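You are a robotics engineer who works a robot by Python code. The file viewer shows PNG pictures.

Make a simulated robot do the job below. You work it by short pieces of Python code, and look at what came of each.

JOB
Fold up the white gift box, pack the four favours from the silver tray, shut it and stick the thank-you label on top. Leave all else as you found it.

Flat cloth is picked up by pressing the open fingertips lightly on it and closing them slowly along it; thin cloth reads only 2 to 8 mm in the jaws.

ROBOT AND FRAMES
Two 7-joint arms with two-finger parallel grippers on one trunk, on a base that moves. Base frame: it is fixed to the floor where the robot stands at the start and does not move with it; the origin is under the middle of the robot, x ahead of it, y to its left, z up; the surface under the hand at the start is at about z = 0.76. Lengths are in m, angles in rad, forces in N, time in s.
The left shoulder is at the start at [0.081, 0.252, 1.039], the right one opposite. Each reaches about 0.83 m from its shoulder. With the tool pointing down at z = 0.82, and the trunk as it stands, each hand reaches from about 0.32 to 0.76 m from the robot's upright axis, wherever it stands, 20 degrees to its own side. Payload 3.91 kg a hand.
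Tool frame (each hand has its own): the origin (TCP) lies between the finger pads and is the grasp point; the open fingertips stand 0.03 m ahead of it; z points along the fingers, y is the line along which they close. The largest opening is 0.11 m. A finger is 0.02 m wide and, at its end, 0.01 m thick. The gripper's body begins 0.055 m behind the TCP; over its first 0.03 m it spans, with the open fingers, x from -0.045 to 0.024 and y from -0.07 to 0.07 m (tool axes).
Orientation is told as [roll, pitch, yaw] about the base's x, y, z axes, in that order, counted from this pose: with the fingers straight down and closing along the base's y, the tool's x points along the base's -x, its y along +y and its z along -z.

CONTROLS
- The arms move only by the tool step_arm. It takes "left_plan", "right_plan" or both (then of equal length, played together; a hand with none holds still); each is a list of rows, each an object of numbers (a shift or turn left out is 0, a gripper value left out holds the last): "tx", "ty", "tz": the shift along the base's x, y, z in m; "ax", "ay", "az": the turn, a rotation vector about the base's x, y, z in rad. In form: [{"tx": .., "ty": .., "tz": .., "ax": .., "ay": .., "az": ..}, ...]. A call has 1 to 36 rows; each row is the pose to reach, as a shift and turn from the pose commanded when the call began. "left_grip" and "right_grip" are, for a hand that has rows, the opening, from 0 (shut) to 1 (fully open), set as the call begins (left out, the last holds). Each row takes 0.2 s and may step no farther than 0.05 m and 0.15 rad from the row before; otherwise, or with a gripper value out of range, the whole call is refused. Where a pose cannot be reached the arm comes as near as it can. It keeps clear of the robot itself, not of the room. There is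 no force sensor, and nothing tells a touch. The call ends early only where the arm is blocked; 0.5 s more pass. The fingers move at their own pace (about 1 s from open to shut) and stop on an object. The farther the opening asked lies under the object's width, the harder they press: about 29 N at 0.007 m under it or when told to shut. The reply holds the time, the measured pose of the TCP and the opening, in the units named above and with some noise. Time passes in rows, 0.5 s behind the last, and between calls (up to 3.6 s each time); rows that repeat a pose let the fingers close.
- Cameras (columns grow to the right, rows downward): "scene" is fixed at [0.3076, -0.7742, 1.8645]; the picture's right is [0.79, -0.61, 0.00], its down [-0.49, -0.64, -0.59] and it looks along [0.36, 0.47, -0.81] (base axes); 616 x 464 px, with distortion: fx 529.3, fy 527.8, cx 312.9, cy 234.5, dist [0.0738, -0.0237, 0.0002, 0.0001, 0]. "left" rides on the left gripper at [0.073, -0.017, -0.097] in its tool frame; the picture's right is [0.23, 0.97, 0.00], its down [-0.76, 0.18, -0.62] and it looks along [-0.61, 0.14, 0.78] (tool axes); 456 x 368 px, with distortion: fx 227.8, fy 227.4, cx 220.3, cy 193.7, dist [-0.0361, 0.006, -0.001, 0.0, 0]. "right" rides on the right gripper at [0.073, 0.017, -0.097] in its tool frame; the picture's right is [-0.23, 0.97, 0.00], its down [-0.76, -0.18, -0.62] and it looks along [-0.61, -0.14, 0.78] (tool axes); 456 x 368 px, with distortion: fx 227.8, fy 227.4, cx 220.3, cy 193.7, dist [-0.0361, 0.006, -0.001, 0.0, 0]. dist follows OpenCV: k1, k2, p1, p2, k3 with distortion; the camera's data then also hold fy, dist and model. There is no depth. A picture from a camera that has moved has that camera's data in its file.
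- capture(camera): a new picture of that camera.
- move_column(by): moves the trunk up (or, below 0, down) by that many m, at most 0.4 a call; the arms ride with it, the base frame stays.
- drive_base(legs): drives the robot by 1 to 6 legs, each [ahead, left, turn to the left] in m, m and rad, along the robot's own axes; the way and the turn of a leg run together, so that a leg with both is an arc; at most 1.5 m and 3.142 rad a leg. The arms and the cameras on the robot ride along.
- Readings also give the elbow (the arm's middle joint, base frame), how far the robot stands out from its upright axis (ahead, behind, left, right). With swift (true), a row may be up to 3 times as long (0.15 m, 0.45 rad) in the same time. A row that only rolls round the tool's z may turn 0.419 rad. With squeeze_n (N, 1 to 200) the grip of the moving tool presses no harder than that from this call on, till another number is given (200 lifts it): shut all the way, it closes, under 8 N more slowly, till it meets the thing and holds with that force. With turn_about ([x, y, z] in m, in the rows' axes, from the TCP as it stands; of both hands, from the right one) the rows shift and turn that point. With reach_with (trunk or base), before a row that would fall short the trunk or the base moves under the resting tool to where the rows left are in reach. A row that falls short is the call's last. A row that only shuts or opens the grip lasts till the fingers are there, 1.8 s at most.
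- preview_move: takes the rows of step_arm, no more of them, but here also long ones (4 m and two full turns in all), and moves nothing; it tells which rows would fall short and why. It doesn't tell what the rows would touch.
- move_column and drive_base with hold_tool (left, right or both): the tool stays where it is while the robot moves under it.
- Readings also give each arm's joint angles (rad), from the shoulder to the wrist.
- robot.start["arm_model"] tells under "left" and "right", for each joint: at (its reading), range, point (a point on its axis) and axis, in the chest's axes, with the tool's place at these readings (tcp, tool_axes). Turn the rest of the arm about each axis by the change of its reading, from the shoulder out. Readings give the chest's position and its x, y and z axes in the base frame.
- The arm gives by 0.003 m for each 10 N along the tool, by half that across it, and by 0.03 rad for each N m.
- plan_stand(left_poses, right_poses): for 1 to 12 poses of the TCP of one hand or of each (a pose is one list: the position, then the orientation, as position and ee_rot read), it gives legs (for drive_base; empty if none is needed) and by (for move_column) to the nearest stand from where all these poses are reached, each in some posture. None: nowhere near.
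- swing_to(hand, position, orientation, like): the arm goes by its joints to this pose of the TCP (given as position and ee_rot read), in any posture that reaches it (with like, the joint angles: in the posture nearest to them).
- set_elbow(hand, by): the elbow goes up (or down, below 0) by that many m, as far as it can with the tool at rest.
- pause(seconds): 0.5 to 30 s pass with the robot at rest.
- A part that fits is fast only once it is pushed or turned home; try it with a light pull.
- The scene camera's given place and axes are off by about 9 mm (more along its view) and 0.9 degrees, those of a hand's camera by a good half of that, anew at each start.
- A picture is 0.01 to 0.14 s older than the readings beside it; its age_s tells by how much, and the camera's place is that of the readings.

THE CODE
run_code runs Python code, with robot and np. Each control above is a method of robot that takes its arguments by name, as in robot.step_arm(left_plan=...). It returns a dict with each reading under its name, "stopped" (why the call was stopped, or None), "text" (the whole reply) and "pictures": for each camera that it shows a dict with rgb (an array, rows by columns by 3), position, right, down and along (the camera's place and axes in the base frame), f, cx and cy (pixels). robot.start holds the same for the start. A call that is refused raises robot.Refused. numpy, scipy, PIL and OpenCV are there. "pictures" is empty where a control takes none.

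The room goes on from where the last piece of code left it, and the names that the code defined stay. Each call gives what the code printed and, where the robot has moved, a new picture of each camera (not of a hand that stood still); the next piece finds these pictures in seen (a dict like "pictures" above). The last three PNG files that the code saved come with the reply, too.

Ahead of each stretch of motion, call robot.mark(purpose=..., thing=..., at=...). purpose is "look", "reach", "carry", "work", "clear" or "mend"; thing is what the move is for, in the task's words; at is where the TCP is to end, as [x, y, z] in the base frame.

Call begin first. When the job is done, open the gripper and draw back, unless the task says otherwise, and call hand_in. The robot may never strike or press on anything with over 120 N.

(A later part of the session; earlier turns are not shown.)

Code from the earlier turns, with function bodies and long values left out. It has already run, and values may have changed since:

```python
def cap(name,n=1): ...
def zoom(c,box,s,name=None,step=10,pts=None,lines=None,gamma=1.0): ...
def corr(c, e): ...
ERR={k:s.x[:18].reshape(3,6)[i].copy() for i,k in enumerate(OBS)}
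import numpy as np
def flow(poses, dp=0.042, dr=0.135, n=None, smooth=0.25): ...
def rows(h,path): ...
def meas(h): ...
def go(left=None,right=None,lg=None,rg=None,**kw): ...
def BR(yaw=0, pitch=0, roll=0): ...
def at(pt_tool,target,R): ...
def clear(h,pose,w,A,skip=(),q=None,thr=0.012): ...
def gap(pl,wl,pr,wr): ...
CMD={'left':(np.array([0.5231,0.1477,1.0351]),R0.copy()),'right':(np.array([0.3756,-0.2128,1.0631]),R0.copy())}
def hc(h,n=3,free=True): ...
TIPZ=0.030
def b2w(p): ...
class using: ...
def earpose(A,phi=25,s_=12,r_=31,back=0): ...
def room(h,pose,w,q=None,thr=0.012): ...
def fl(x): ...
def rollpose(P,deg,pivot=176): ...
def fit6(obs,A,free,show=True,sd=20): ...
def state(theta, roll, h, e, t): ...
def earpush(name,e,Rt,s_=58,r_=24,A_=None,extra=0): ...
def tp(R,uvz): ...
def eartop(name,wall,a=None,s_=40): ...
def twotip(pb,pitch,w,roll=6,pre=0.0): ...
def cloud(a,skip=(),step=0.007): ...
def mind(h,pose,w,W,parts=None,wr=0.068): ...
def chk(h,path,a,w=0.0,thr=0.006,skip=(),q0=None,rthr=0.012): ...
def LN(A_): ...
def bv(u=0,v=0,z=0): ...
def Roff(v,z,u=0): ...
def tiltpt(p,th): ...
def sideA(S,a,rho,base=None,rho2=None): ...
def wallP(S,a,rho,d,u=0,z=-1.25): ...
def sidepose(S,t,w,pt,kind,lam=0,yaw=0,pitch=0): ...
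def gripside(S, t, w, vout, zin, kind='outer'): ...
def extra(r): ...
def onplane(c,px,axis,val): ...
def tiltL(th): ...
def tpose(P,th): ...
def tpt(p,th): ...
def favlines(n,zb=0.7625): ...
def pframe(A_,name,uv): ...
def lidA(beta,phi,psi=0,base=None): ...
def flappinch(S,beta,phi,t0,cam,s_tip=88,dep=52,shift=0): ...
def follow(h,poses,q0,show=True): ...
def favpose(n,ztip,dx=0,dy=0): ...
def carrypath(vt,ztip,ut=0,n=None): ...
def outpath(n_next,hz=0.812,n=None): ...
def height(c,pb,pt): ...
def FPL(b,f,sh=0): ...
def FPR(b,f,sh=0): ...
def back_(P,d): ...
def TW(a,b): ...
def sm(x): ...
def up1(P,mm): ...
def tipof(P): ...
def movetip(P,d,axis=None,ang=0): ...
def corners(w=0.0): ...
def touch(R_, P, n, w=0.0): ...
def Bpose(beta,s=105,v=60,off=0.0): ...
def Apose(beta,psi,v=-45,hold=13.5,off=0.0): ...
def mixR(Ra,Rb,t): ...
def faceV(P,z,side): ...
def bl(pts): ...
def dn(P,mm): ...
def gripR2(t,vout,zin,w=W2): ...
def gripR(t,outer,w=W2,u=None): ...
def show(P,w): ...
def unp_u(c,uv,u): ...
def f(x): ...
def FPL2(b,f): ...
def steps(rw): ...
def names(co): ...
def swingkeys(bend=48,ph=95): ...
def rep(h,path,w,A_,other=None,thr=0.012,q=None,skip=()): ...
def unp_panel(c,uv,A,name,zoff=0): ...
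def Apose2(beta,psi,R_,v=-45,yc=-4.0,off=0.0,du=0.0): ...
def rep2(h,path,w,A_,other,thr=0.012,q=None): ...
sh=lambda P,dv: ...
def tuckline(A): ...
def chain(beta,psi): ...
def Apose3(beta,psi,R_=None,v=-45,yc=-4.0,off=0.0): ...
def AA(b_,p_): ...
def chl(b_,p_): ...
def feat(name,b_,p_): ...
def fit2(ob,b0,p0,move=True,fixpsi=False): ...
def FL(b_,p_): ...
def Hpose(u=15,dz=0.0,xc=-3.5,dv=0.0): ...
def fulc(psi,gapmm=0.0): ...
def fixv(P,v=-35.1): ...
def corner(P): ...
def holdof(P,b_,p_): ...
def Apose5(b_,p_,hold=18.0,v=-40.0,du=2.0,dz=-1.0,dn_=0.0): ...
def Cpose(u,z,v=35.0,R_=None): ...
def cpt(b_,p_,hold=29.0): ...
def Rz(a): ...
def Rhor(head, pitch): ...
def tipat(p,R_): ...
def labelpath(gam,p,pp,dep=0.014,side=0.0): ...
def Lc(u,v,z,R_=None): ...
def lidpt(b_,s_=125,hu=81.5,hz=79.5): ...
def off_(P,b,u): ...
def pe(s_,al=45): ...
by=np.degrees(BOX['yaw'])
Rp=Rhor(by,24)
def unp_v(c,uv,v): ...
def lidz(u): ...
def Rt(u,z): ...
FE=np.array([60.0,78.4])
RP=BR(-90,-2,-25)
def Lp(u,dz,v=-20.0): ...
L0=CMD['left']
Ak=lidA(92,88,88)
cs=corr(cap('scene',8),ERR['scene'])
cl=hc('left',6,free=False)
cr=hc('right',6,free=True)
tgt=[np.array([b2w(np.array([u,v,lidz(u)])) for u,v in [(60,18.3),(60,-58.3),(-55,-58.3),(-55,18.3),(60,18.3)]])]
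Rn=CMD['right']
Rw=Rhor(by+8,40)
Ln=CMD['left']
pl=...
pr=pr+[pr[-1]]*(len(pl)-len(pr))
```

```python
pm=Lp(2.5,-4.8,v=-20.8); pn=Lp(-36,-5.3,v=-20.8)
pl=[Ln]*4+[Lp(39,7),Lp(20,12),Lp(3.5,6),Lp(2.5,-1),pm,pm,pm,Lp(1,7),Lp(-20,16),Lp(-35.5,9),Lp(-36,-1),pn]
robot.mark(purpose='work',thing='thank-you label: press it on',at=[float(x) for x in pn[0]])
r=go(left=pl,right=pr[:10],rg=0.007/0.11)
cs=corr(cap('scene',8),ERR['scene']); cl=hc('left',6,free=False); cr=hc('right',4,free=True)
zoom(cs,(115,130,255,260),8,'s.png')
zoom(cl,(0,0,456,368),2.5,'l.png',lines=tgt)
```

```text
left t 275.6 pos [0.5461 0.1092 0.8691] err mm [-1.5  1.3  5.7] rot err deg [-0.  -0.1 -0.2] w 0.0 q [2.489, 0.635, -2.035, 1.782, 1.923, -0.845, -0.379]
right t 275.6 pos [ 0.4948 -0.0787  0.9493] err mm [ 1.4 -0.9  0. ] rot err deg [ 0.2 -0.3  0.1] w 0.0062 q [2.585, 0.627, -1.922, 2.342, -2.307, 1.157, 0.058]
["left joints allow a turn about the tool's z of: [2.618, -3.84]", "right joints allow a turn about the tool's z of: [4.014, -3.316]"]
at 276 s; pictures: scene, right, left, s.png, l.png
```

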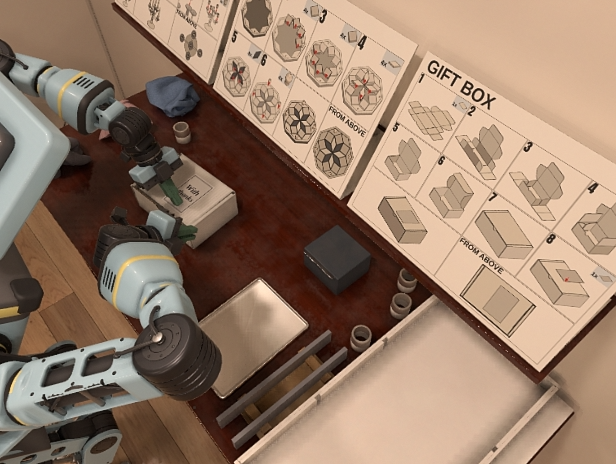

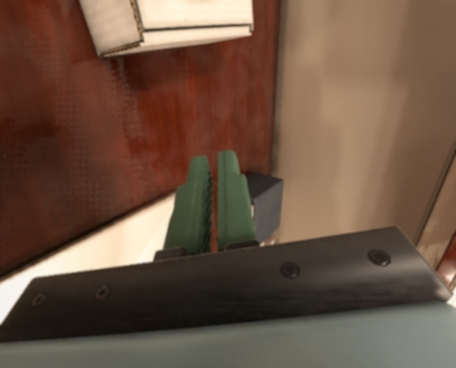

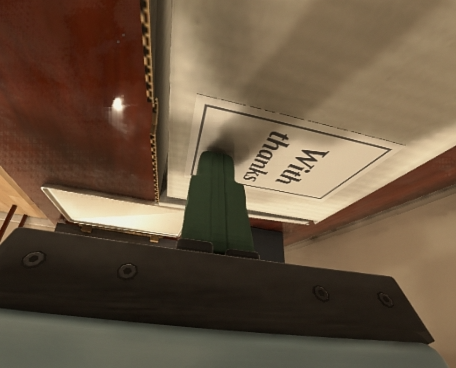

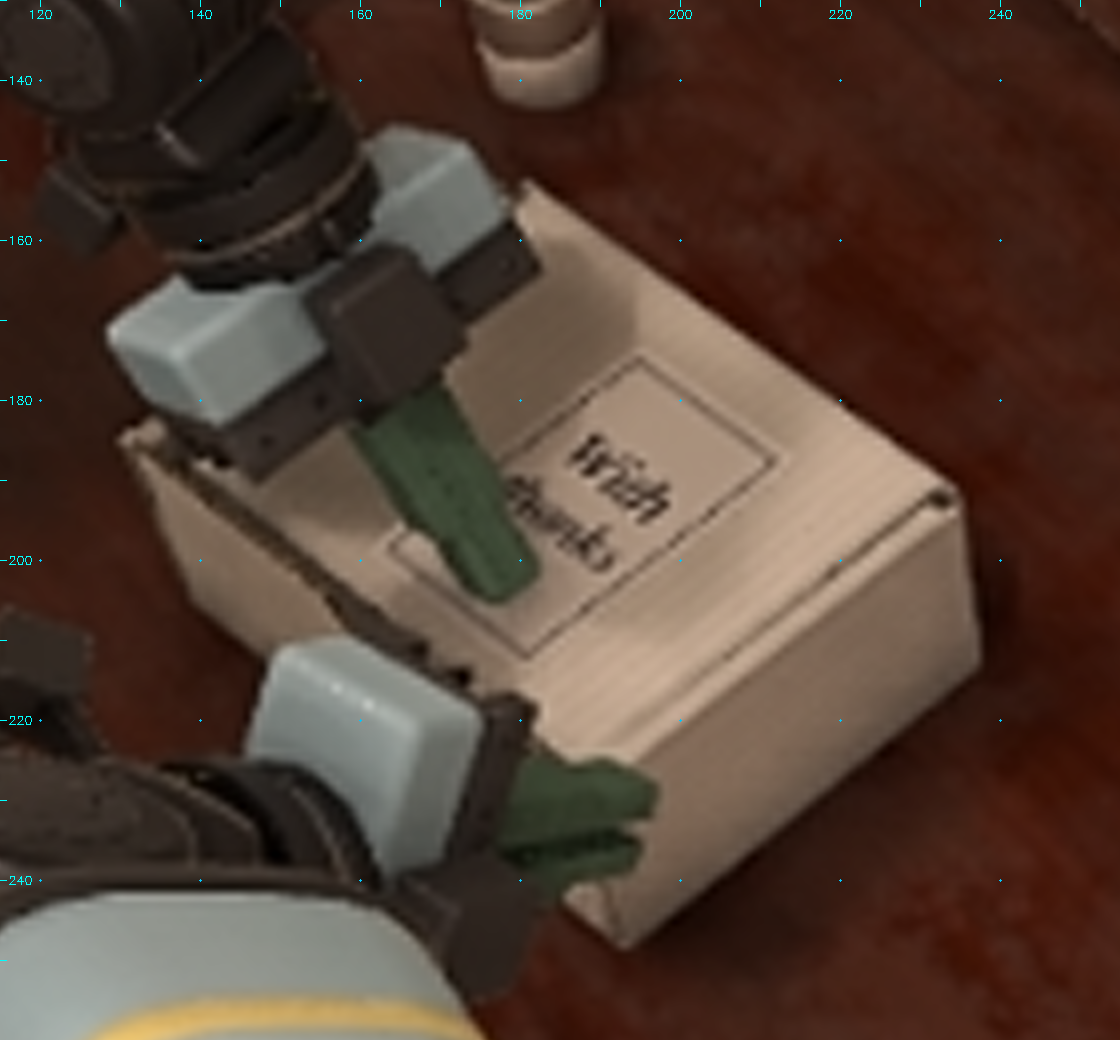

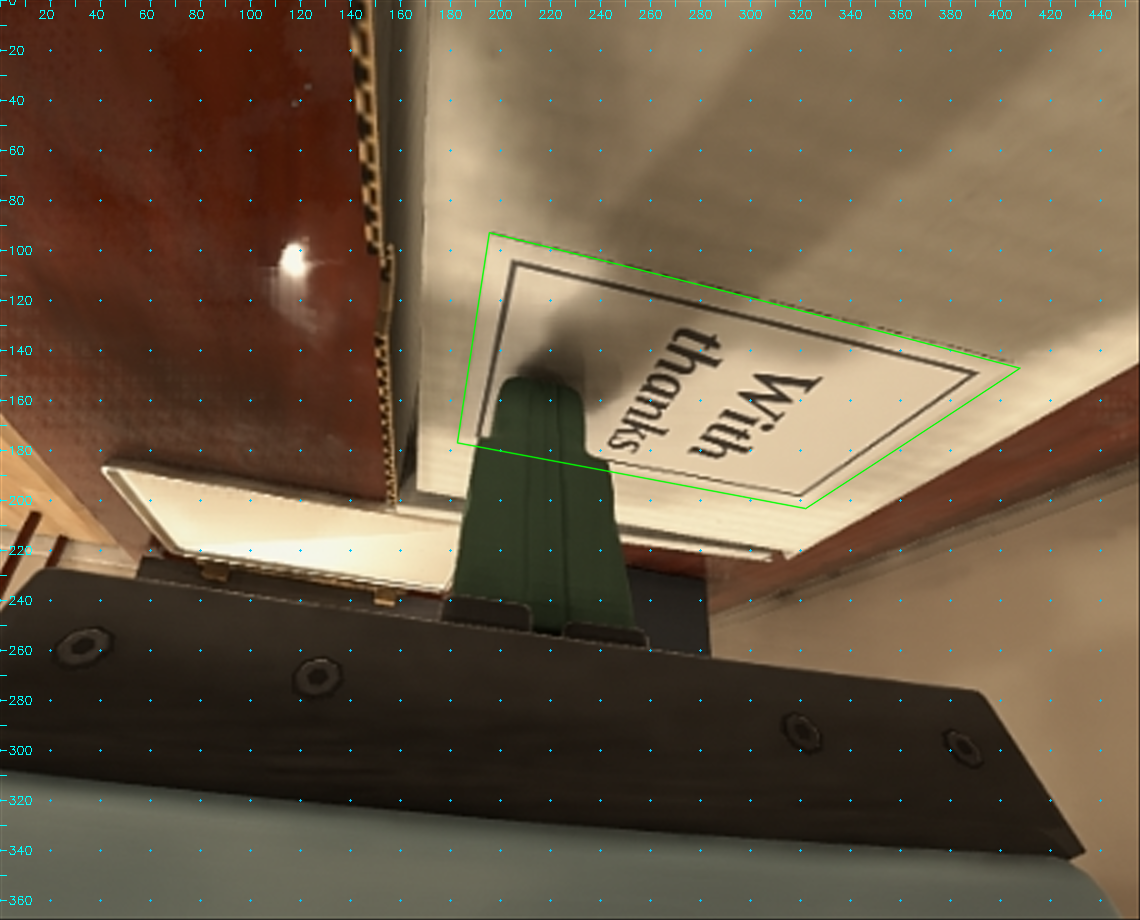

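```python
cs_before=cs; cl_before=cl
pl=[Lp(-36,-1.3,v=-20),Lp(-36,-1.3,v=-15),Lp(-36,-1.3,v=-10),Lp(-36,8,v=-4),Lp(-34,32,v=18)]
robot.mark(purpose='work',thing='thank-you label: check that it sticks',at=[float(x) for x in pl[-1][0]])
r=go(left=pl)
cs=corr(cap('scene',12),ERR['scene']); cl=hc('left',8,free=True)
zoom(cs,(115,130,255,260),8,'s.png',lines=tgt)
zoom(cl,(0,0,456,368),2.5,'l.png',lines=tgt)
from PIL import Image
a=np.array(cs_before['rgb'],float)[165:220,185:240]; b=np.array(cs['rgb'],float)[165:220,185:240]
Image.fromarray(np.clip(np.hstack([a,b,128+3*(b-a)]),0,255).astype(np.uint8)).resize((55*3*7,55*7),Image.BICUBIC).save('d.png')
```

```text
left t 277.1 pos [0.5402 0.1479 0.9011] err mm [-1.4  1.3  0. ] rot err deg [-0.1  0.  -0.2] w 0.0 q [2.536, 0.754, -1.997, 1.824, 1.963, -0.942, -0.443]
right t 277.1 pos [ 0.4953 -0.0786  0.949 ] err mm [ 1.9 -0.8 -0.3] rot err deg [ 0.2 -0.3  0.1] w 0.0062 q [2.587, 0.627, -1.922, 2.342, -2.307, 1.159, 0.058]
["left joints allow a turn about the tool's z of: [2.618, -3.84]"]
at 277 s; pictures: scene, left, s.png, l.png, d.png
```

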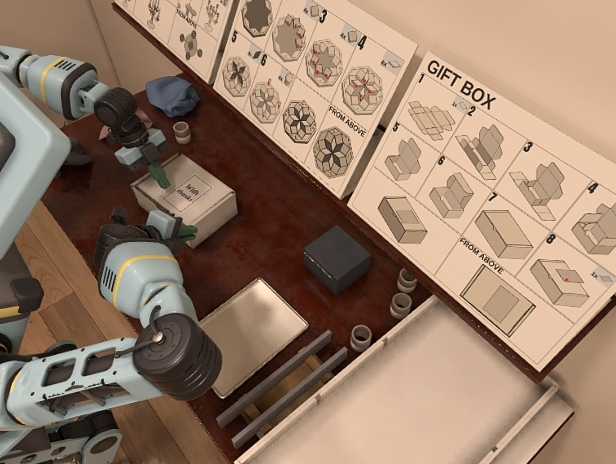

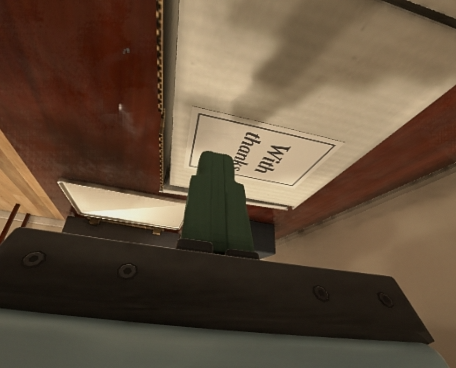

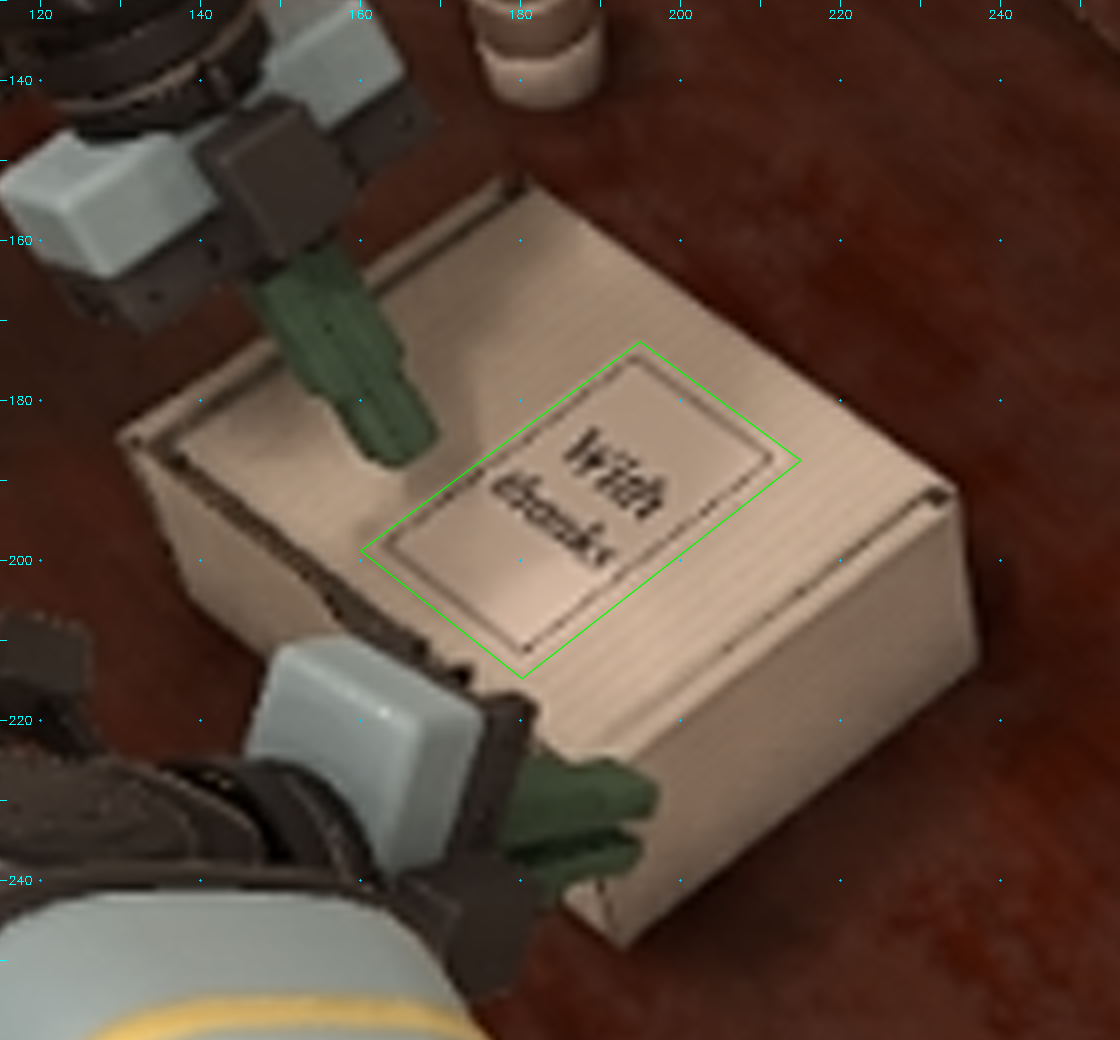

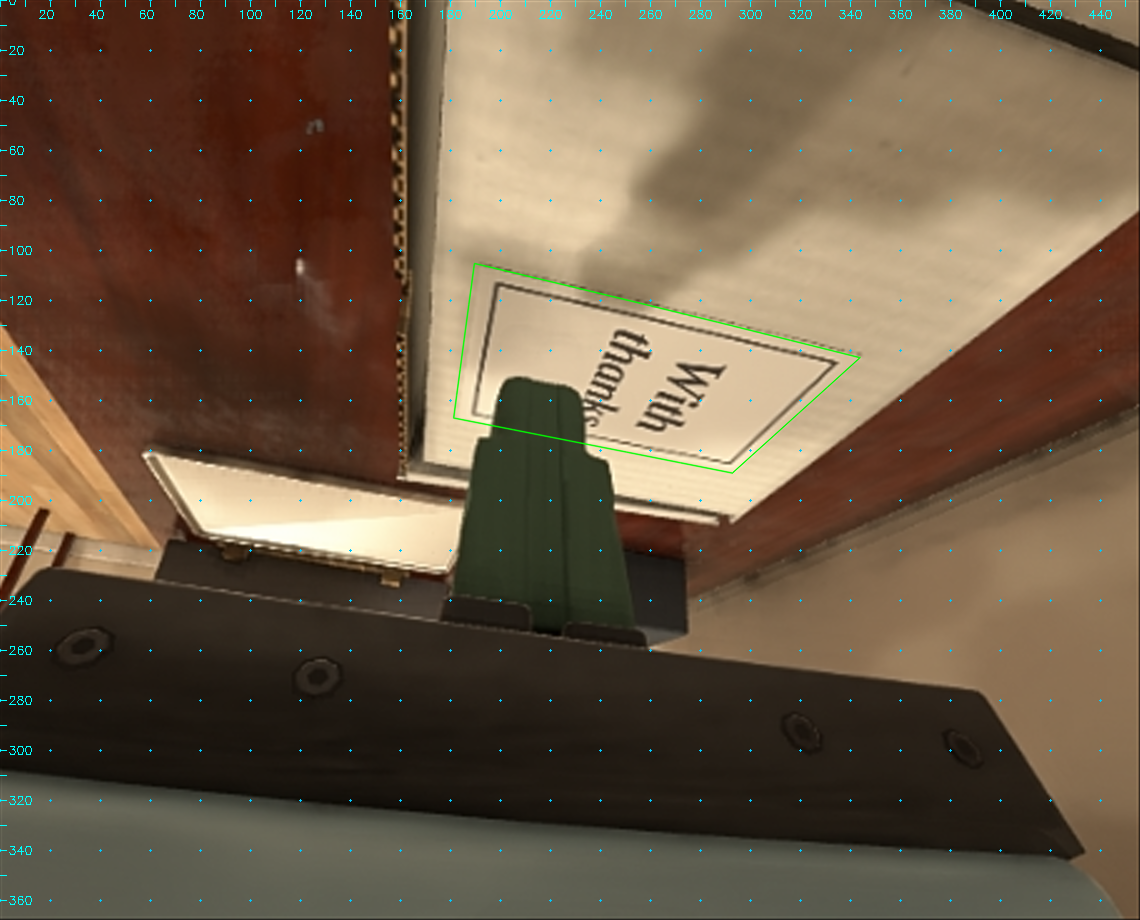

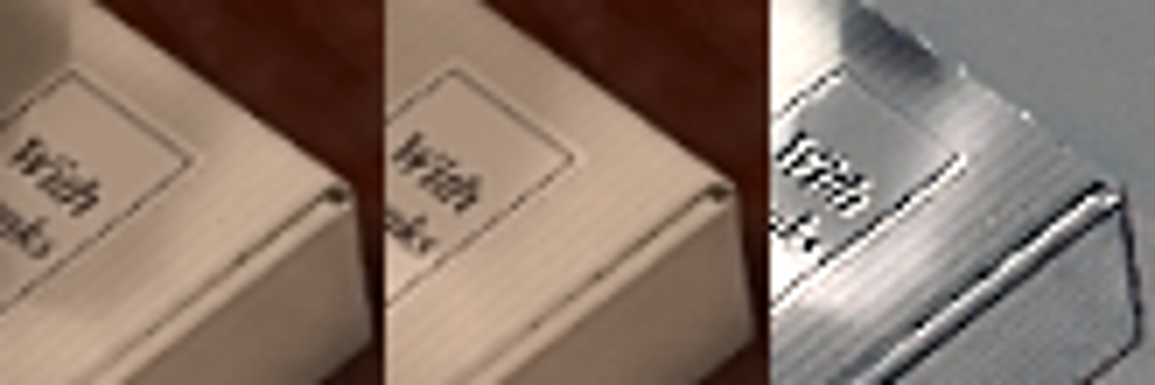

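```python
pL,RL_=CMD['left']; pR,RR_=CMD['right']
endL=np.array([0.50,0.27,1.00]); endR=np.array([0.47,-0.19,1.00])
N=6
def ease(s): return s*s*(3-2*s)
pathL=[];pathR=[]
for i in range(1,N+1):
    s=i/N; e=0.5*s+0.5*ease(s)
    p=pL+(endL-pL)*e
    p[2]=pL[2]+(endL[2]-pL[2])*np.sin(e*np.pi/2)
    pathL.append((p,RL_))
    pathR.append((pR+(endR-pR)*e,RR_))
rl=rows('left',pathL); rr=rows('right',pathR)
print(steps(rl),steps(rr))
for a,b in zip(pathL,pathR):
    print(np.round(a[0],3),np.round(b[0],3),gap(a,0.11,b,0.11))
pv=robot.preview_move(left_plan=rl,right_plan=rr)
print(pv['text'])
```

```text
(np.float64(0.0368), 0.0) (np.float64(0.0255), 0.0)
[0.537 0.161 0.92 ] [ 0.491 -0.091  0.955] 156.5
[0.529 0.183 0.945] [ 0.486 -0.111  0.964] 188.7
[0.521 0.208 0.971] [ 0.482 -0.134  0.975] 231.6
[0.512 0.233 0.989] [ 0.477 -0.157  0.985] 277.3
[0.505 0.255 0.998] [ 0.473 -0.176  0.994] 317.8
[0.5  0.27 1.  ] [ 0.47 -0.19  1.  ] 345.9
every row is in reach
at 277 s; pictures: scene
```

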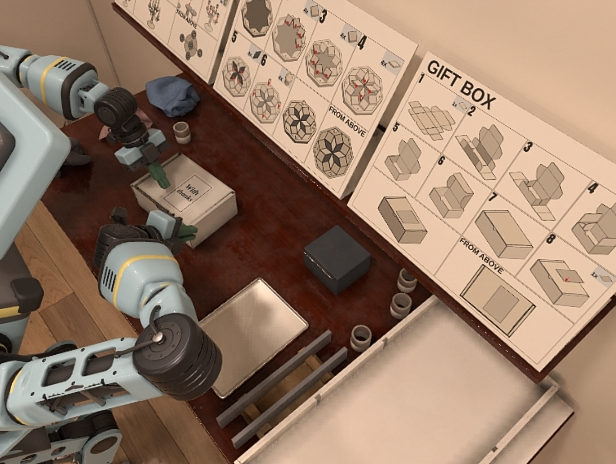

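```python
robot.mark(purpose='clear',thing='white gift box with the thank-you label',at=[float(x) for x in endL])
r=go(left=pathL,right=pathR,lg=1,rg=1)
print(meas('left')); print(meas('right'))
```

```text
left t 279.3 pos [0.4999 0.2701 0.9998] err mm [-0.1  0.1 -0.2] rot err deg [0.1 0.1 0. ] w 0.1101 q [2.663, 1.101, -1.815, 1.869, 2.07, -1.332, -0.611]
right t 279.3 pos [ 0.4706 -0.1899  1.0006] err mm [0.6 0.1 0.6] rot err deg [-0.1 -0.1  0. ] w 0.1101 q [2.616, 1.093, -1.74, 2.478, -2.049, 1.15, -0.367]
["left joints allow a turn about the tool's z of: [2.443, -3.665]", "right joints allow a turn about the tool's z of: [3.491, -2.618]"]
(array([0.4999, 0.2701, 0.9998]), array([[-0.18540196,  0.97541181,  0.11915496],
       [ 0.88814586,  0.21822137, -0.40444575],
       [-0.42050332,  0.03084195, -0.90676664]]))
(array([ 0.4706, -0.1899,  1.0006]), array([[-0.33800432,  0.60419608,  0.72159558],
       [ 0.94114243,  0.2186209 ,  0.25779027],
       [-0.002     ,  0.76625844, -0.64252938]]))
at 279 s; pictures: scene, right, left
```

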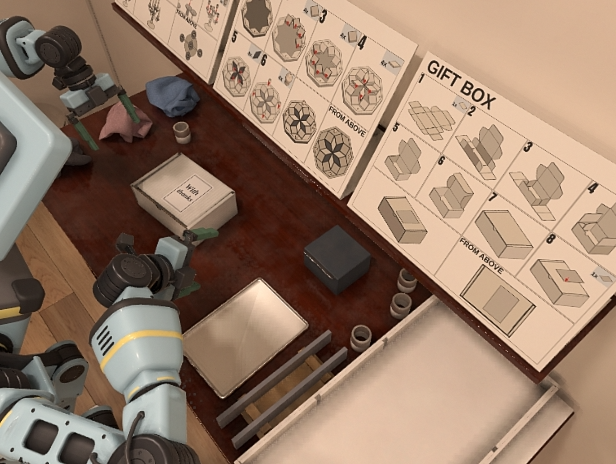

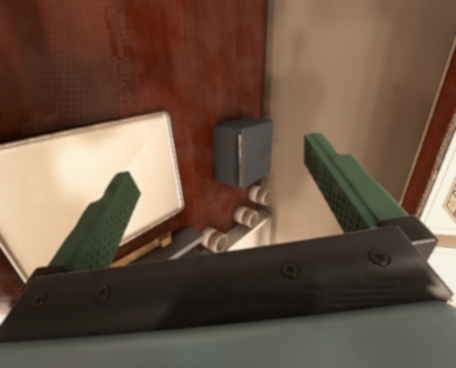

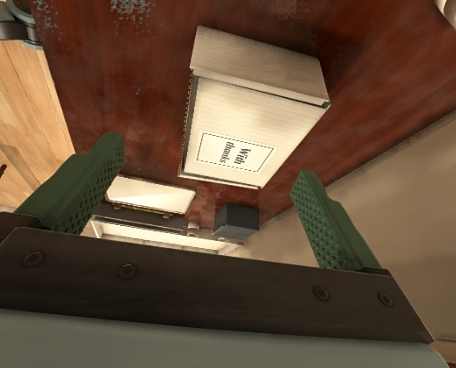

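```python
from PIL import Image
s0=robot.start['pictures']['scene']['rgb']
ims=[robot.capture(camera='scene')['pictures']['scene']['rgb'].astype(float) for _ in range(4)]
s1=np.mean(ims,0).astype(np.uint8)
Image.fromarray(np.hstack([s0,s1])).resize((1848,696),Image.LANCZOS).save('/tmp/final_cmp.png')
Image.fromarray(s1[140:260,120:250]).resize((910,840),Image.LANCZOS).save('/tmp/final_box.png')
l=np.mean([robot.capture(camera='left')['pictures']['left']['rgb'].astype(float) for _ in range(4)],0).astype(np.uint8)
Image.fromarray(l[15:205,160:345]).resize((925,950),Image.LANCZOS).save('/tmp/final_left.png')
```

```text
at 279 s; pictures: final_cmp.png, final_box.png, final_left.png
```

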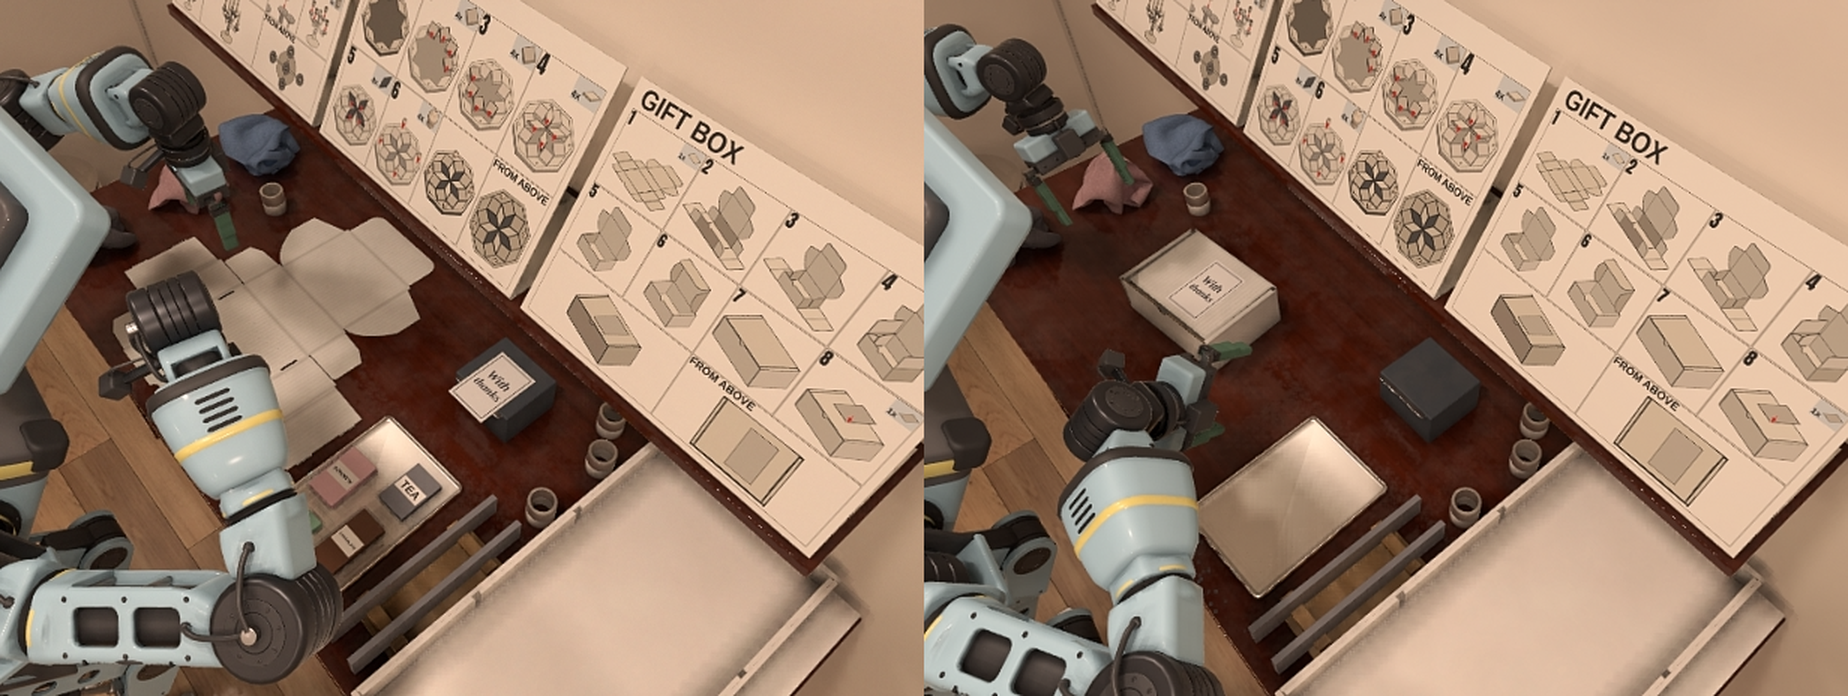

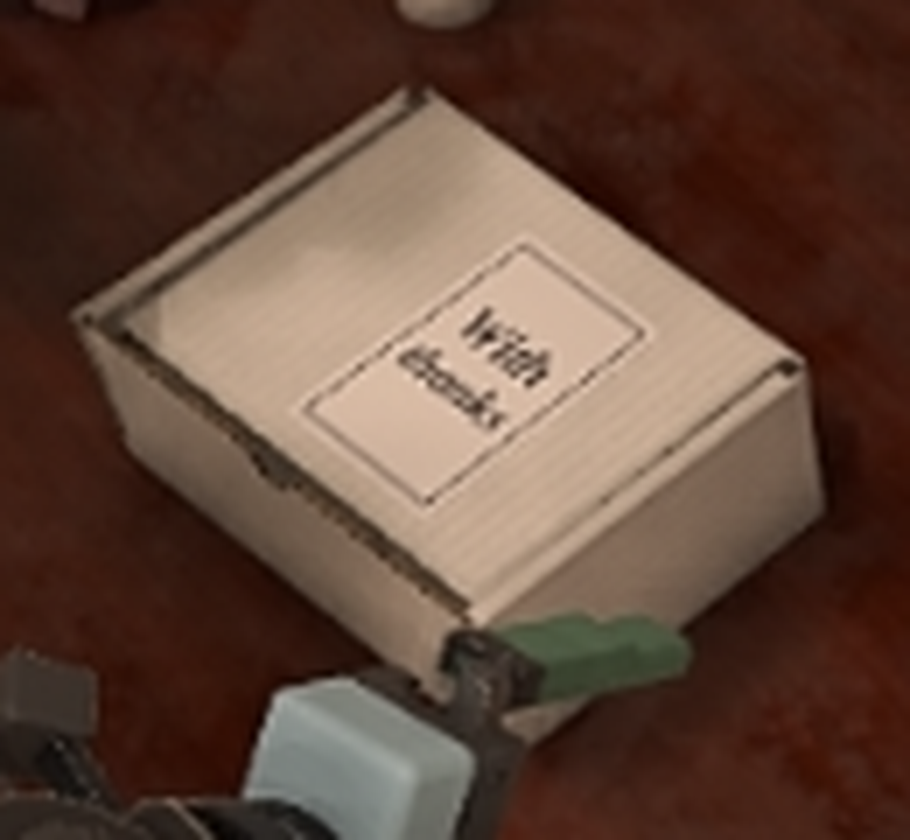

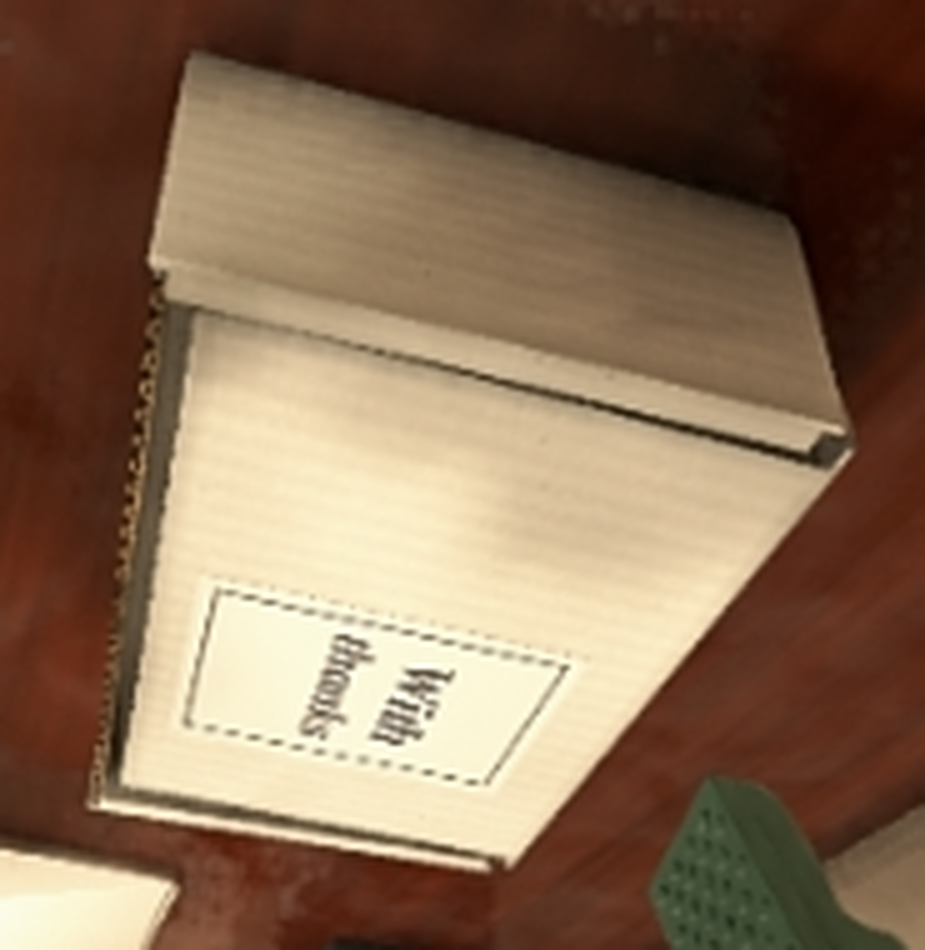

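Request:
hand_in()

```text
Handed in.
```

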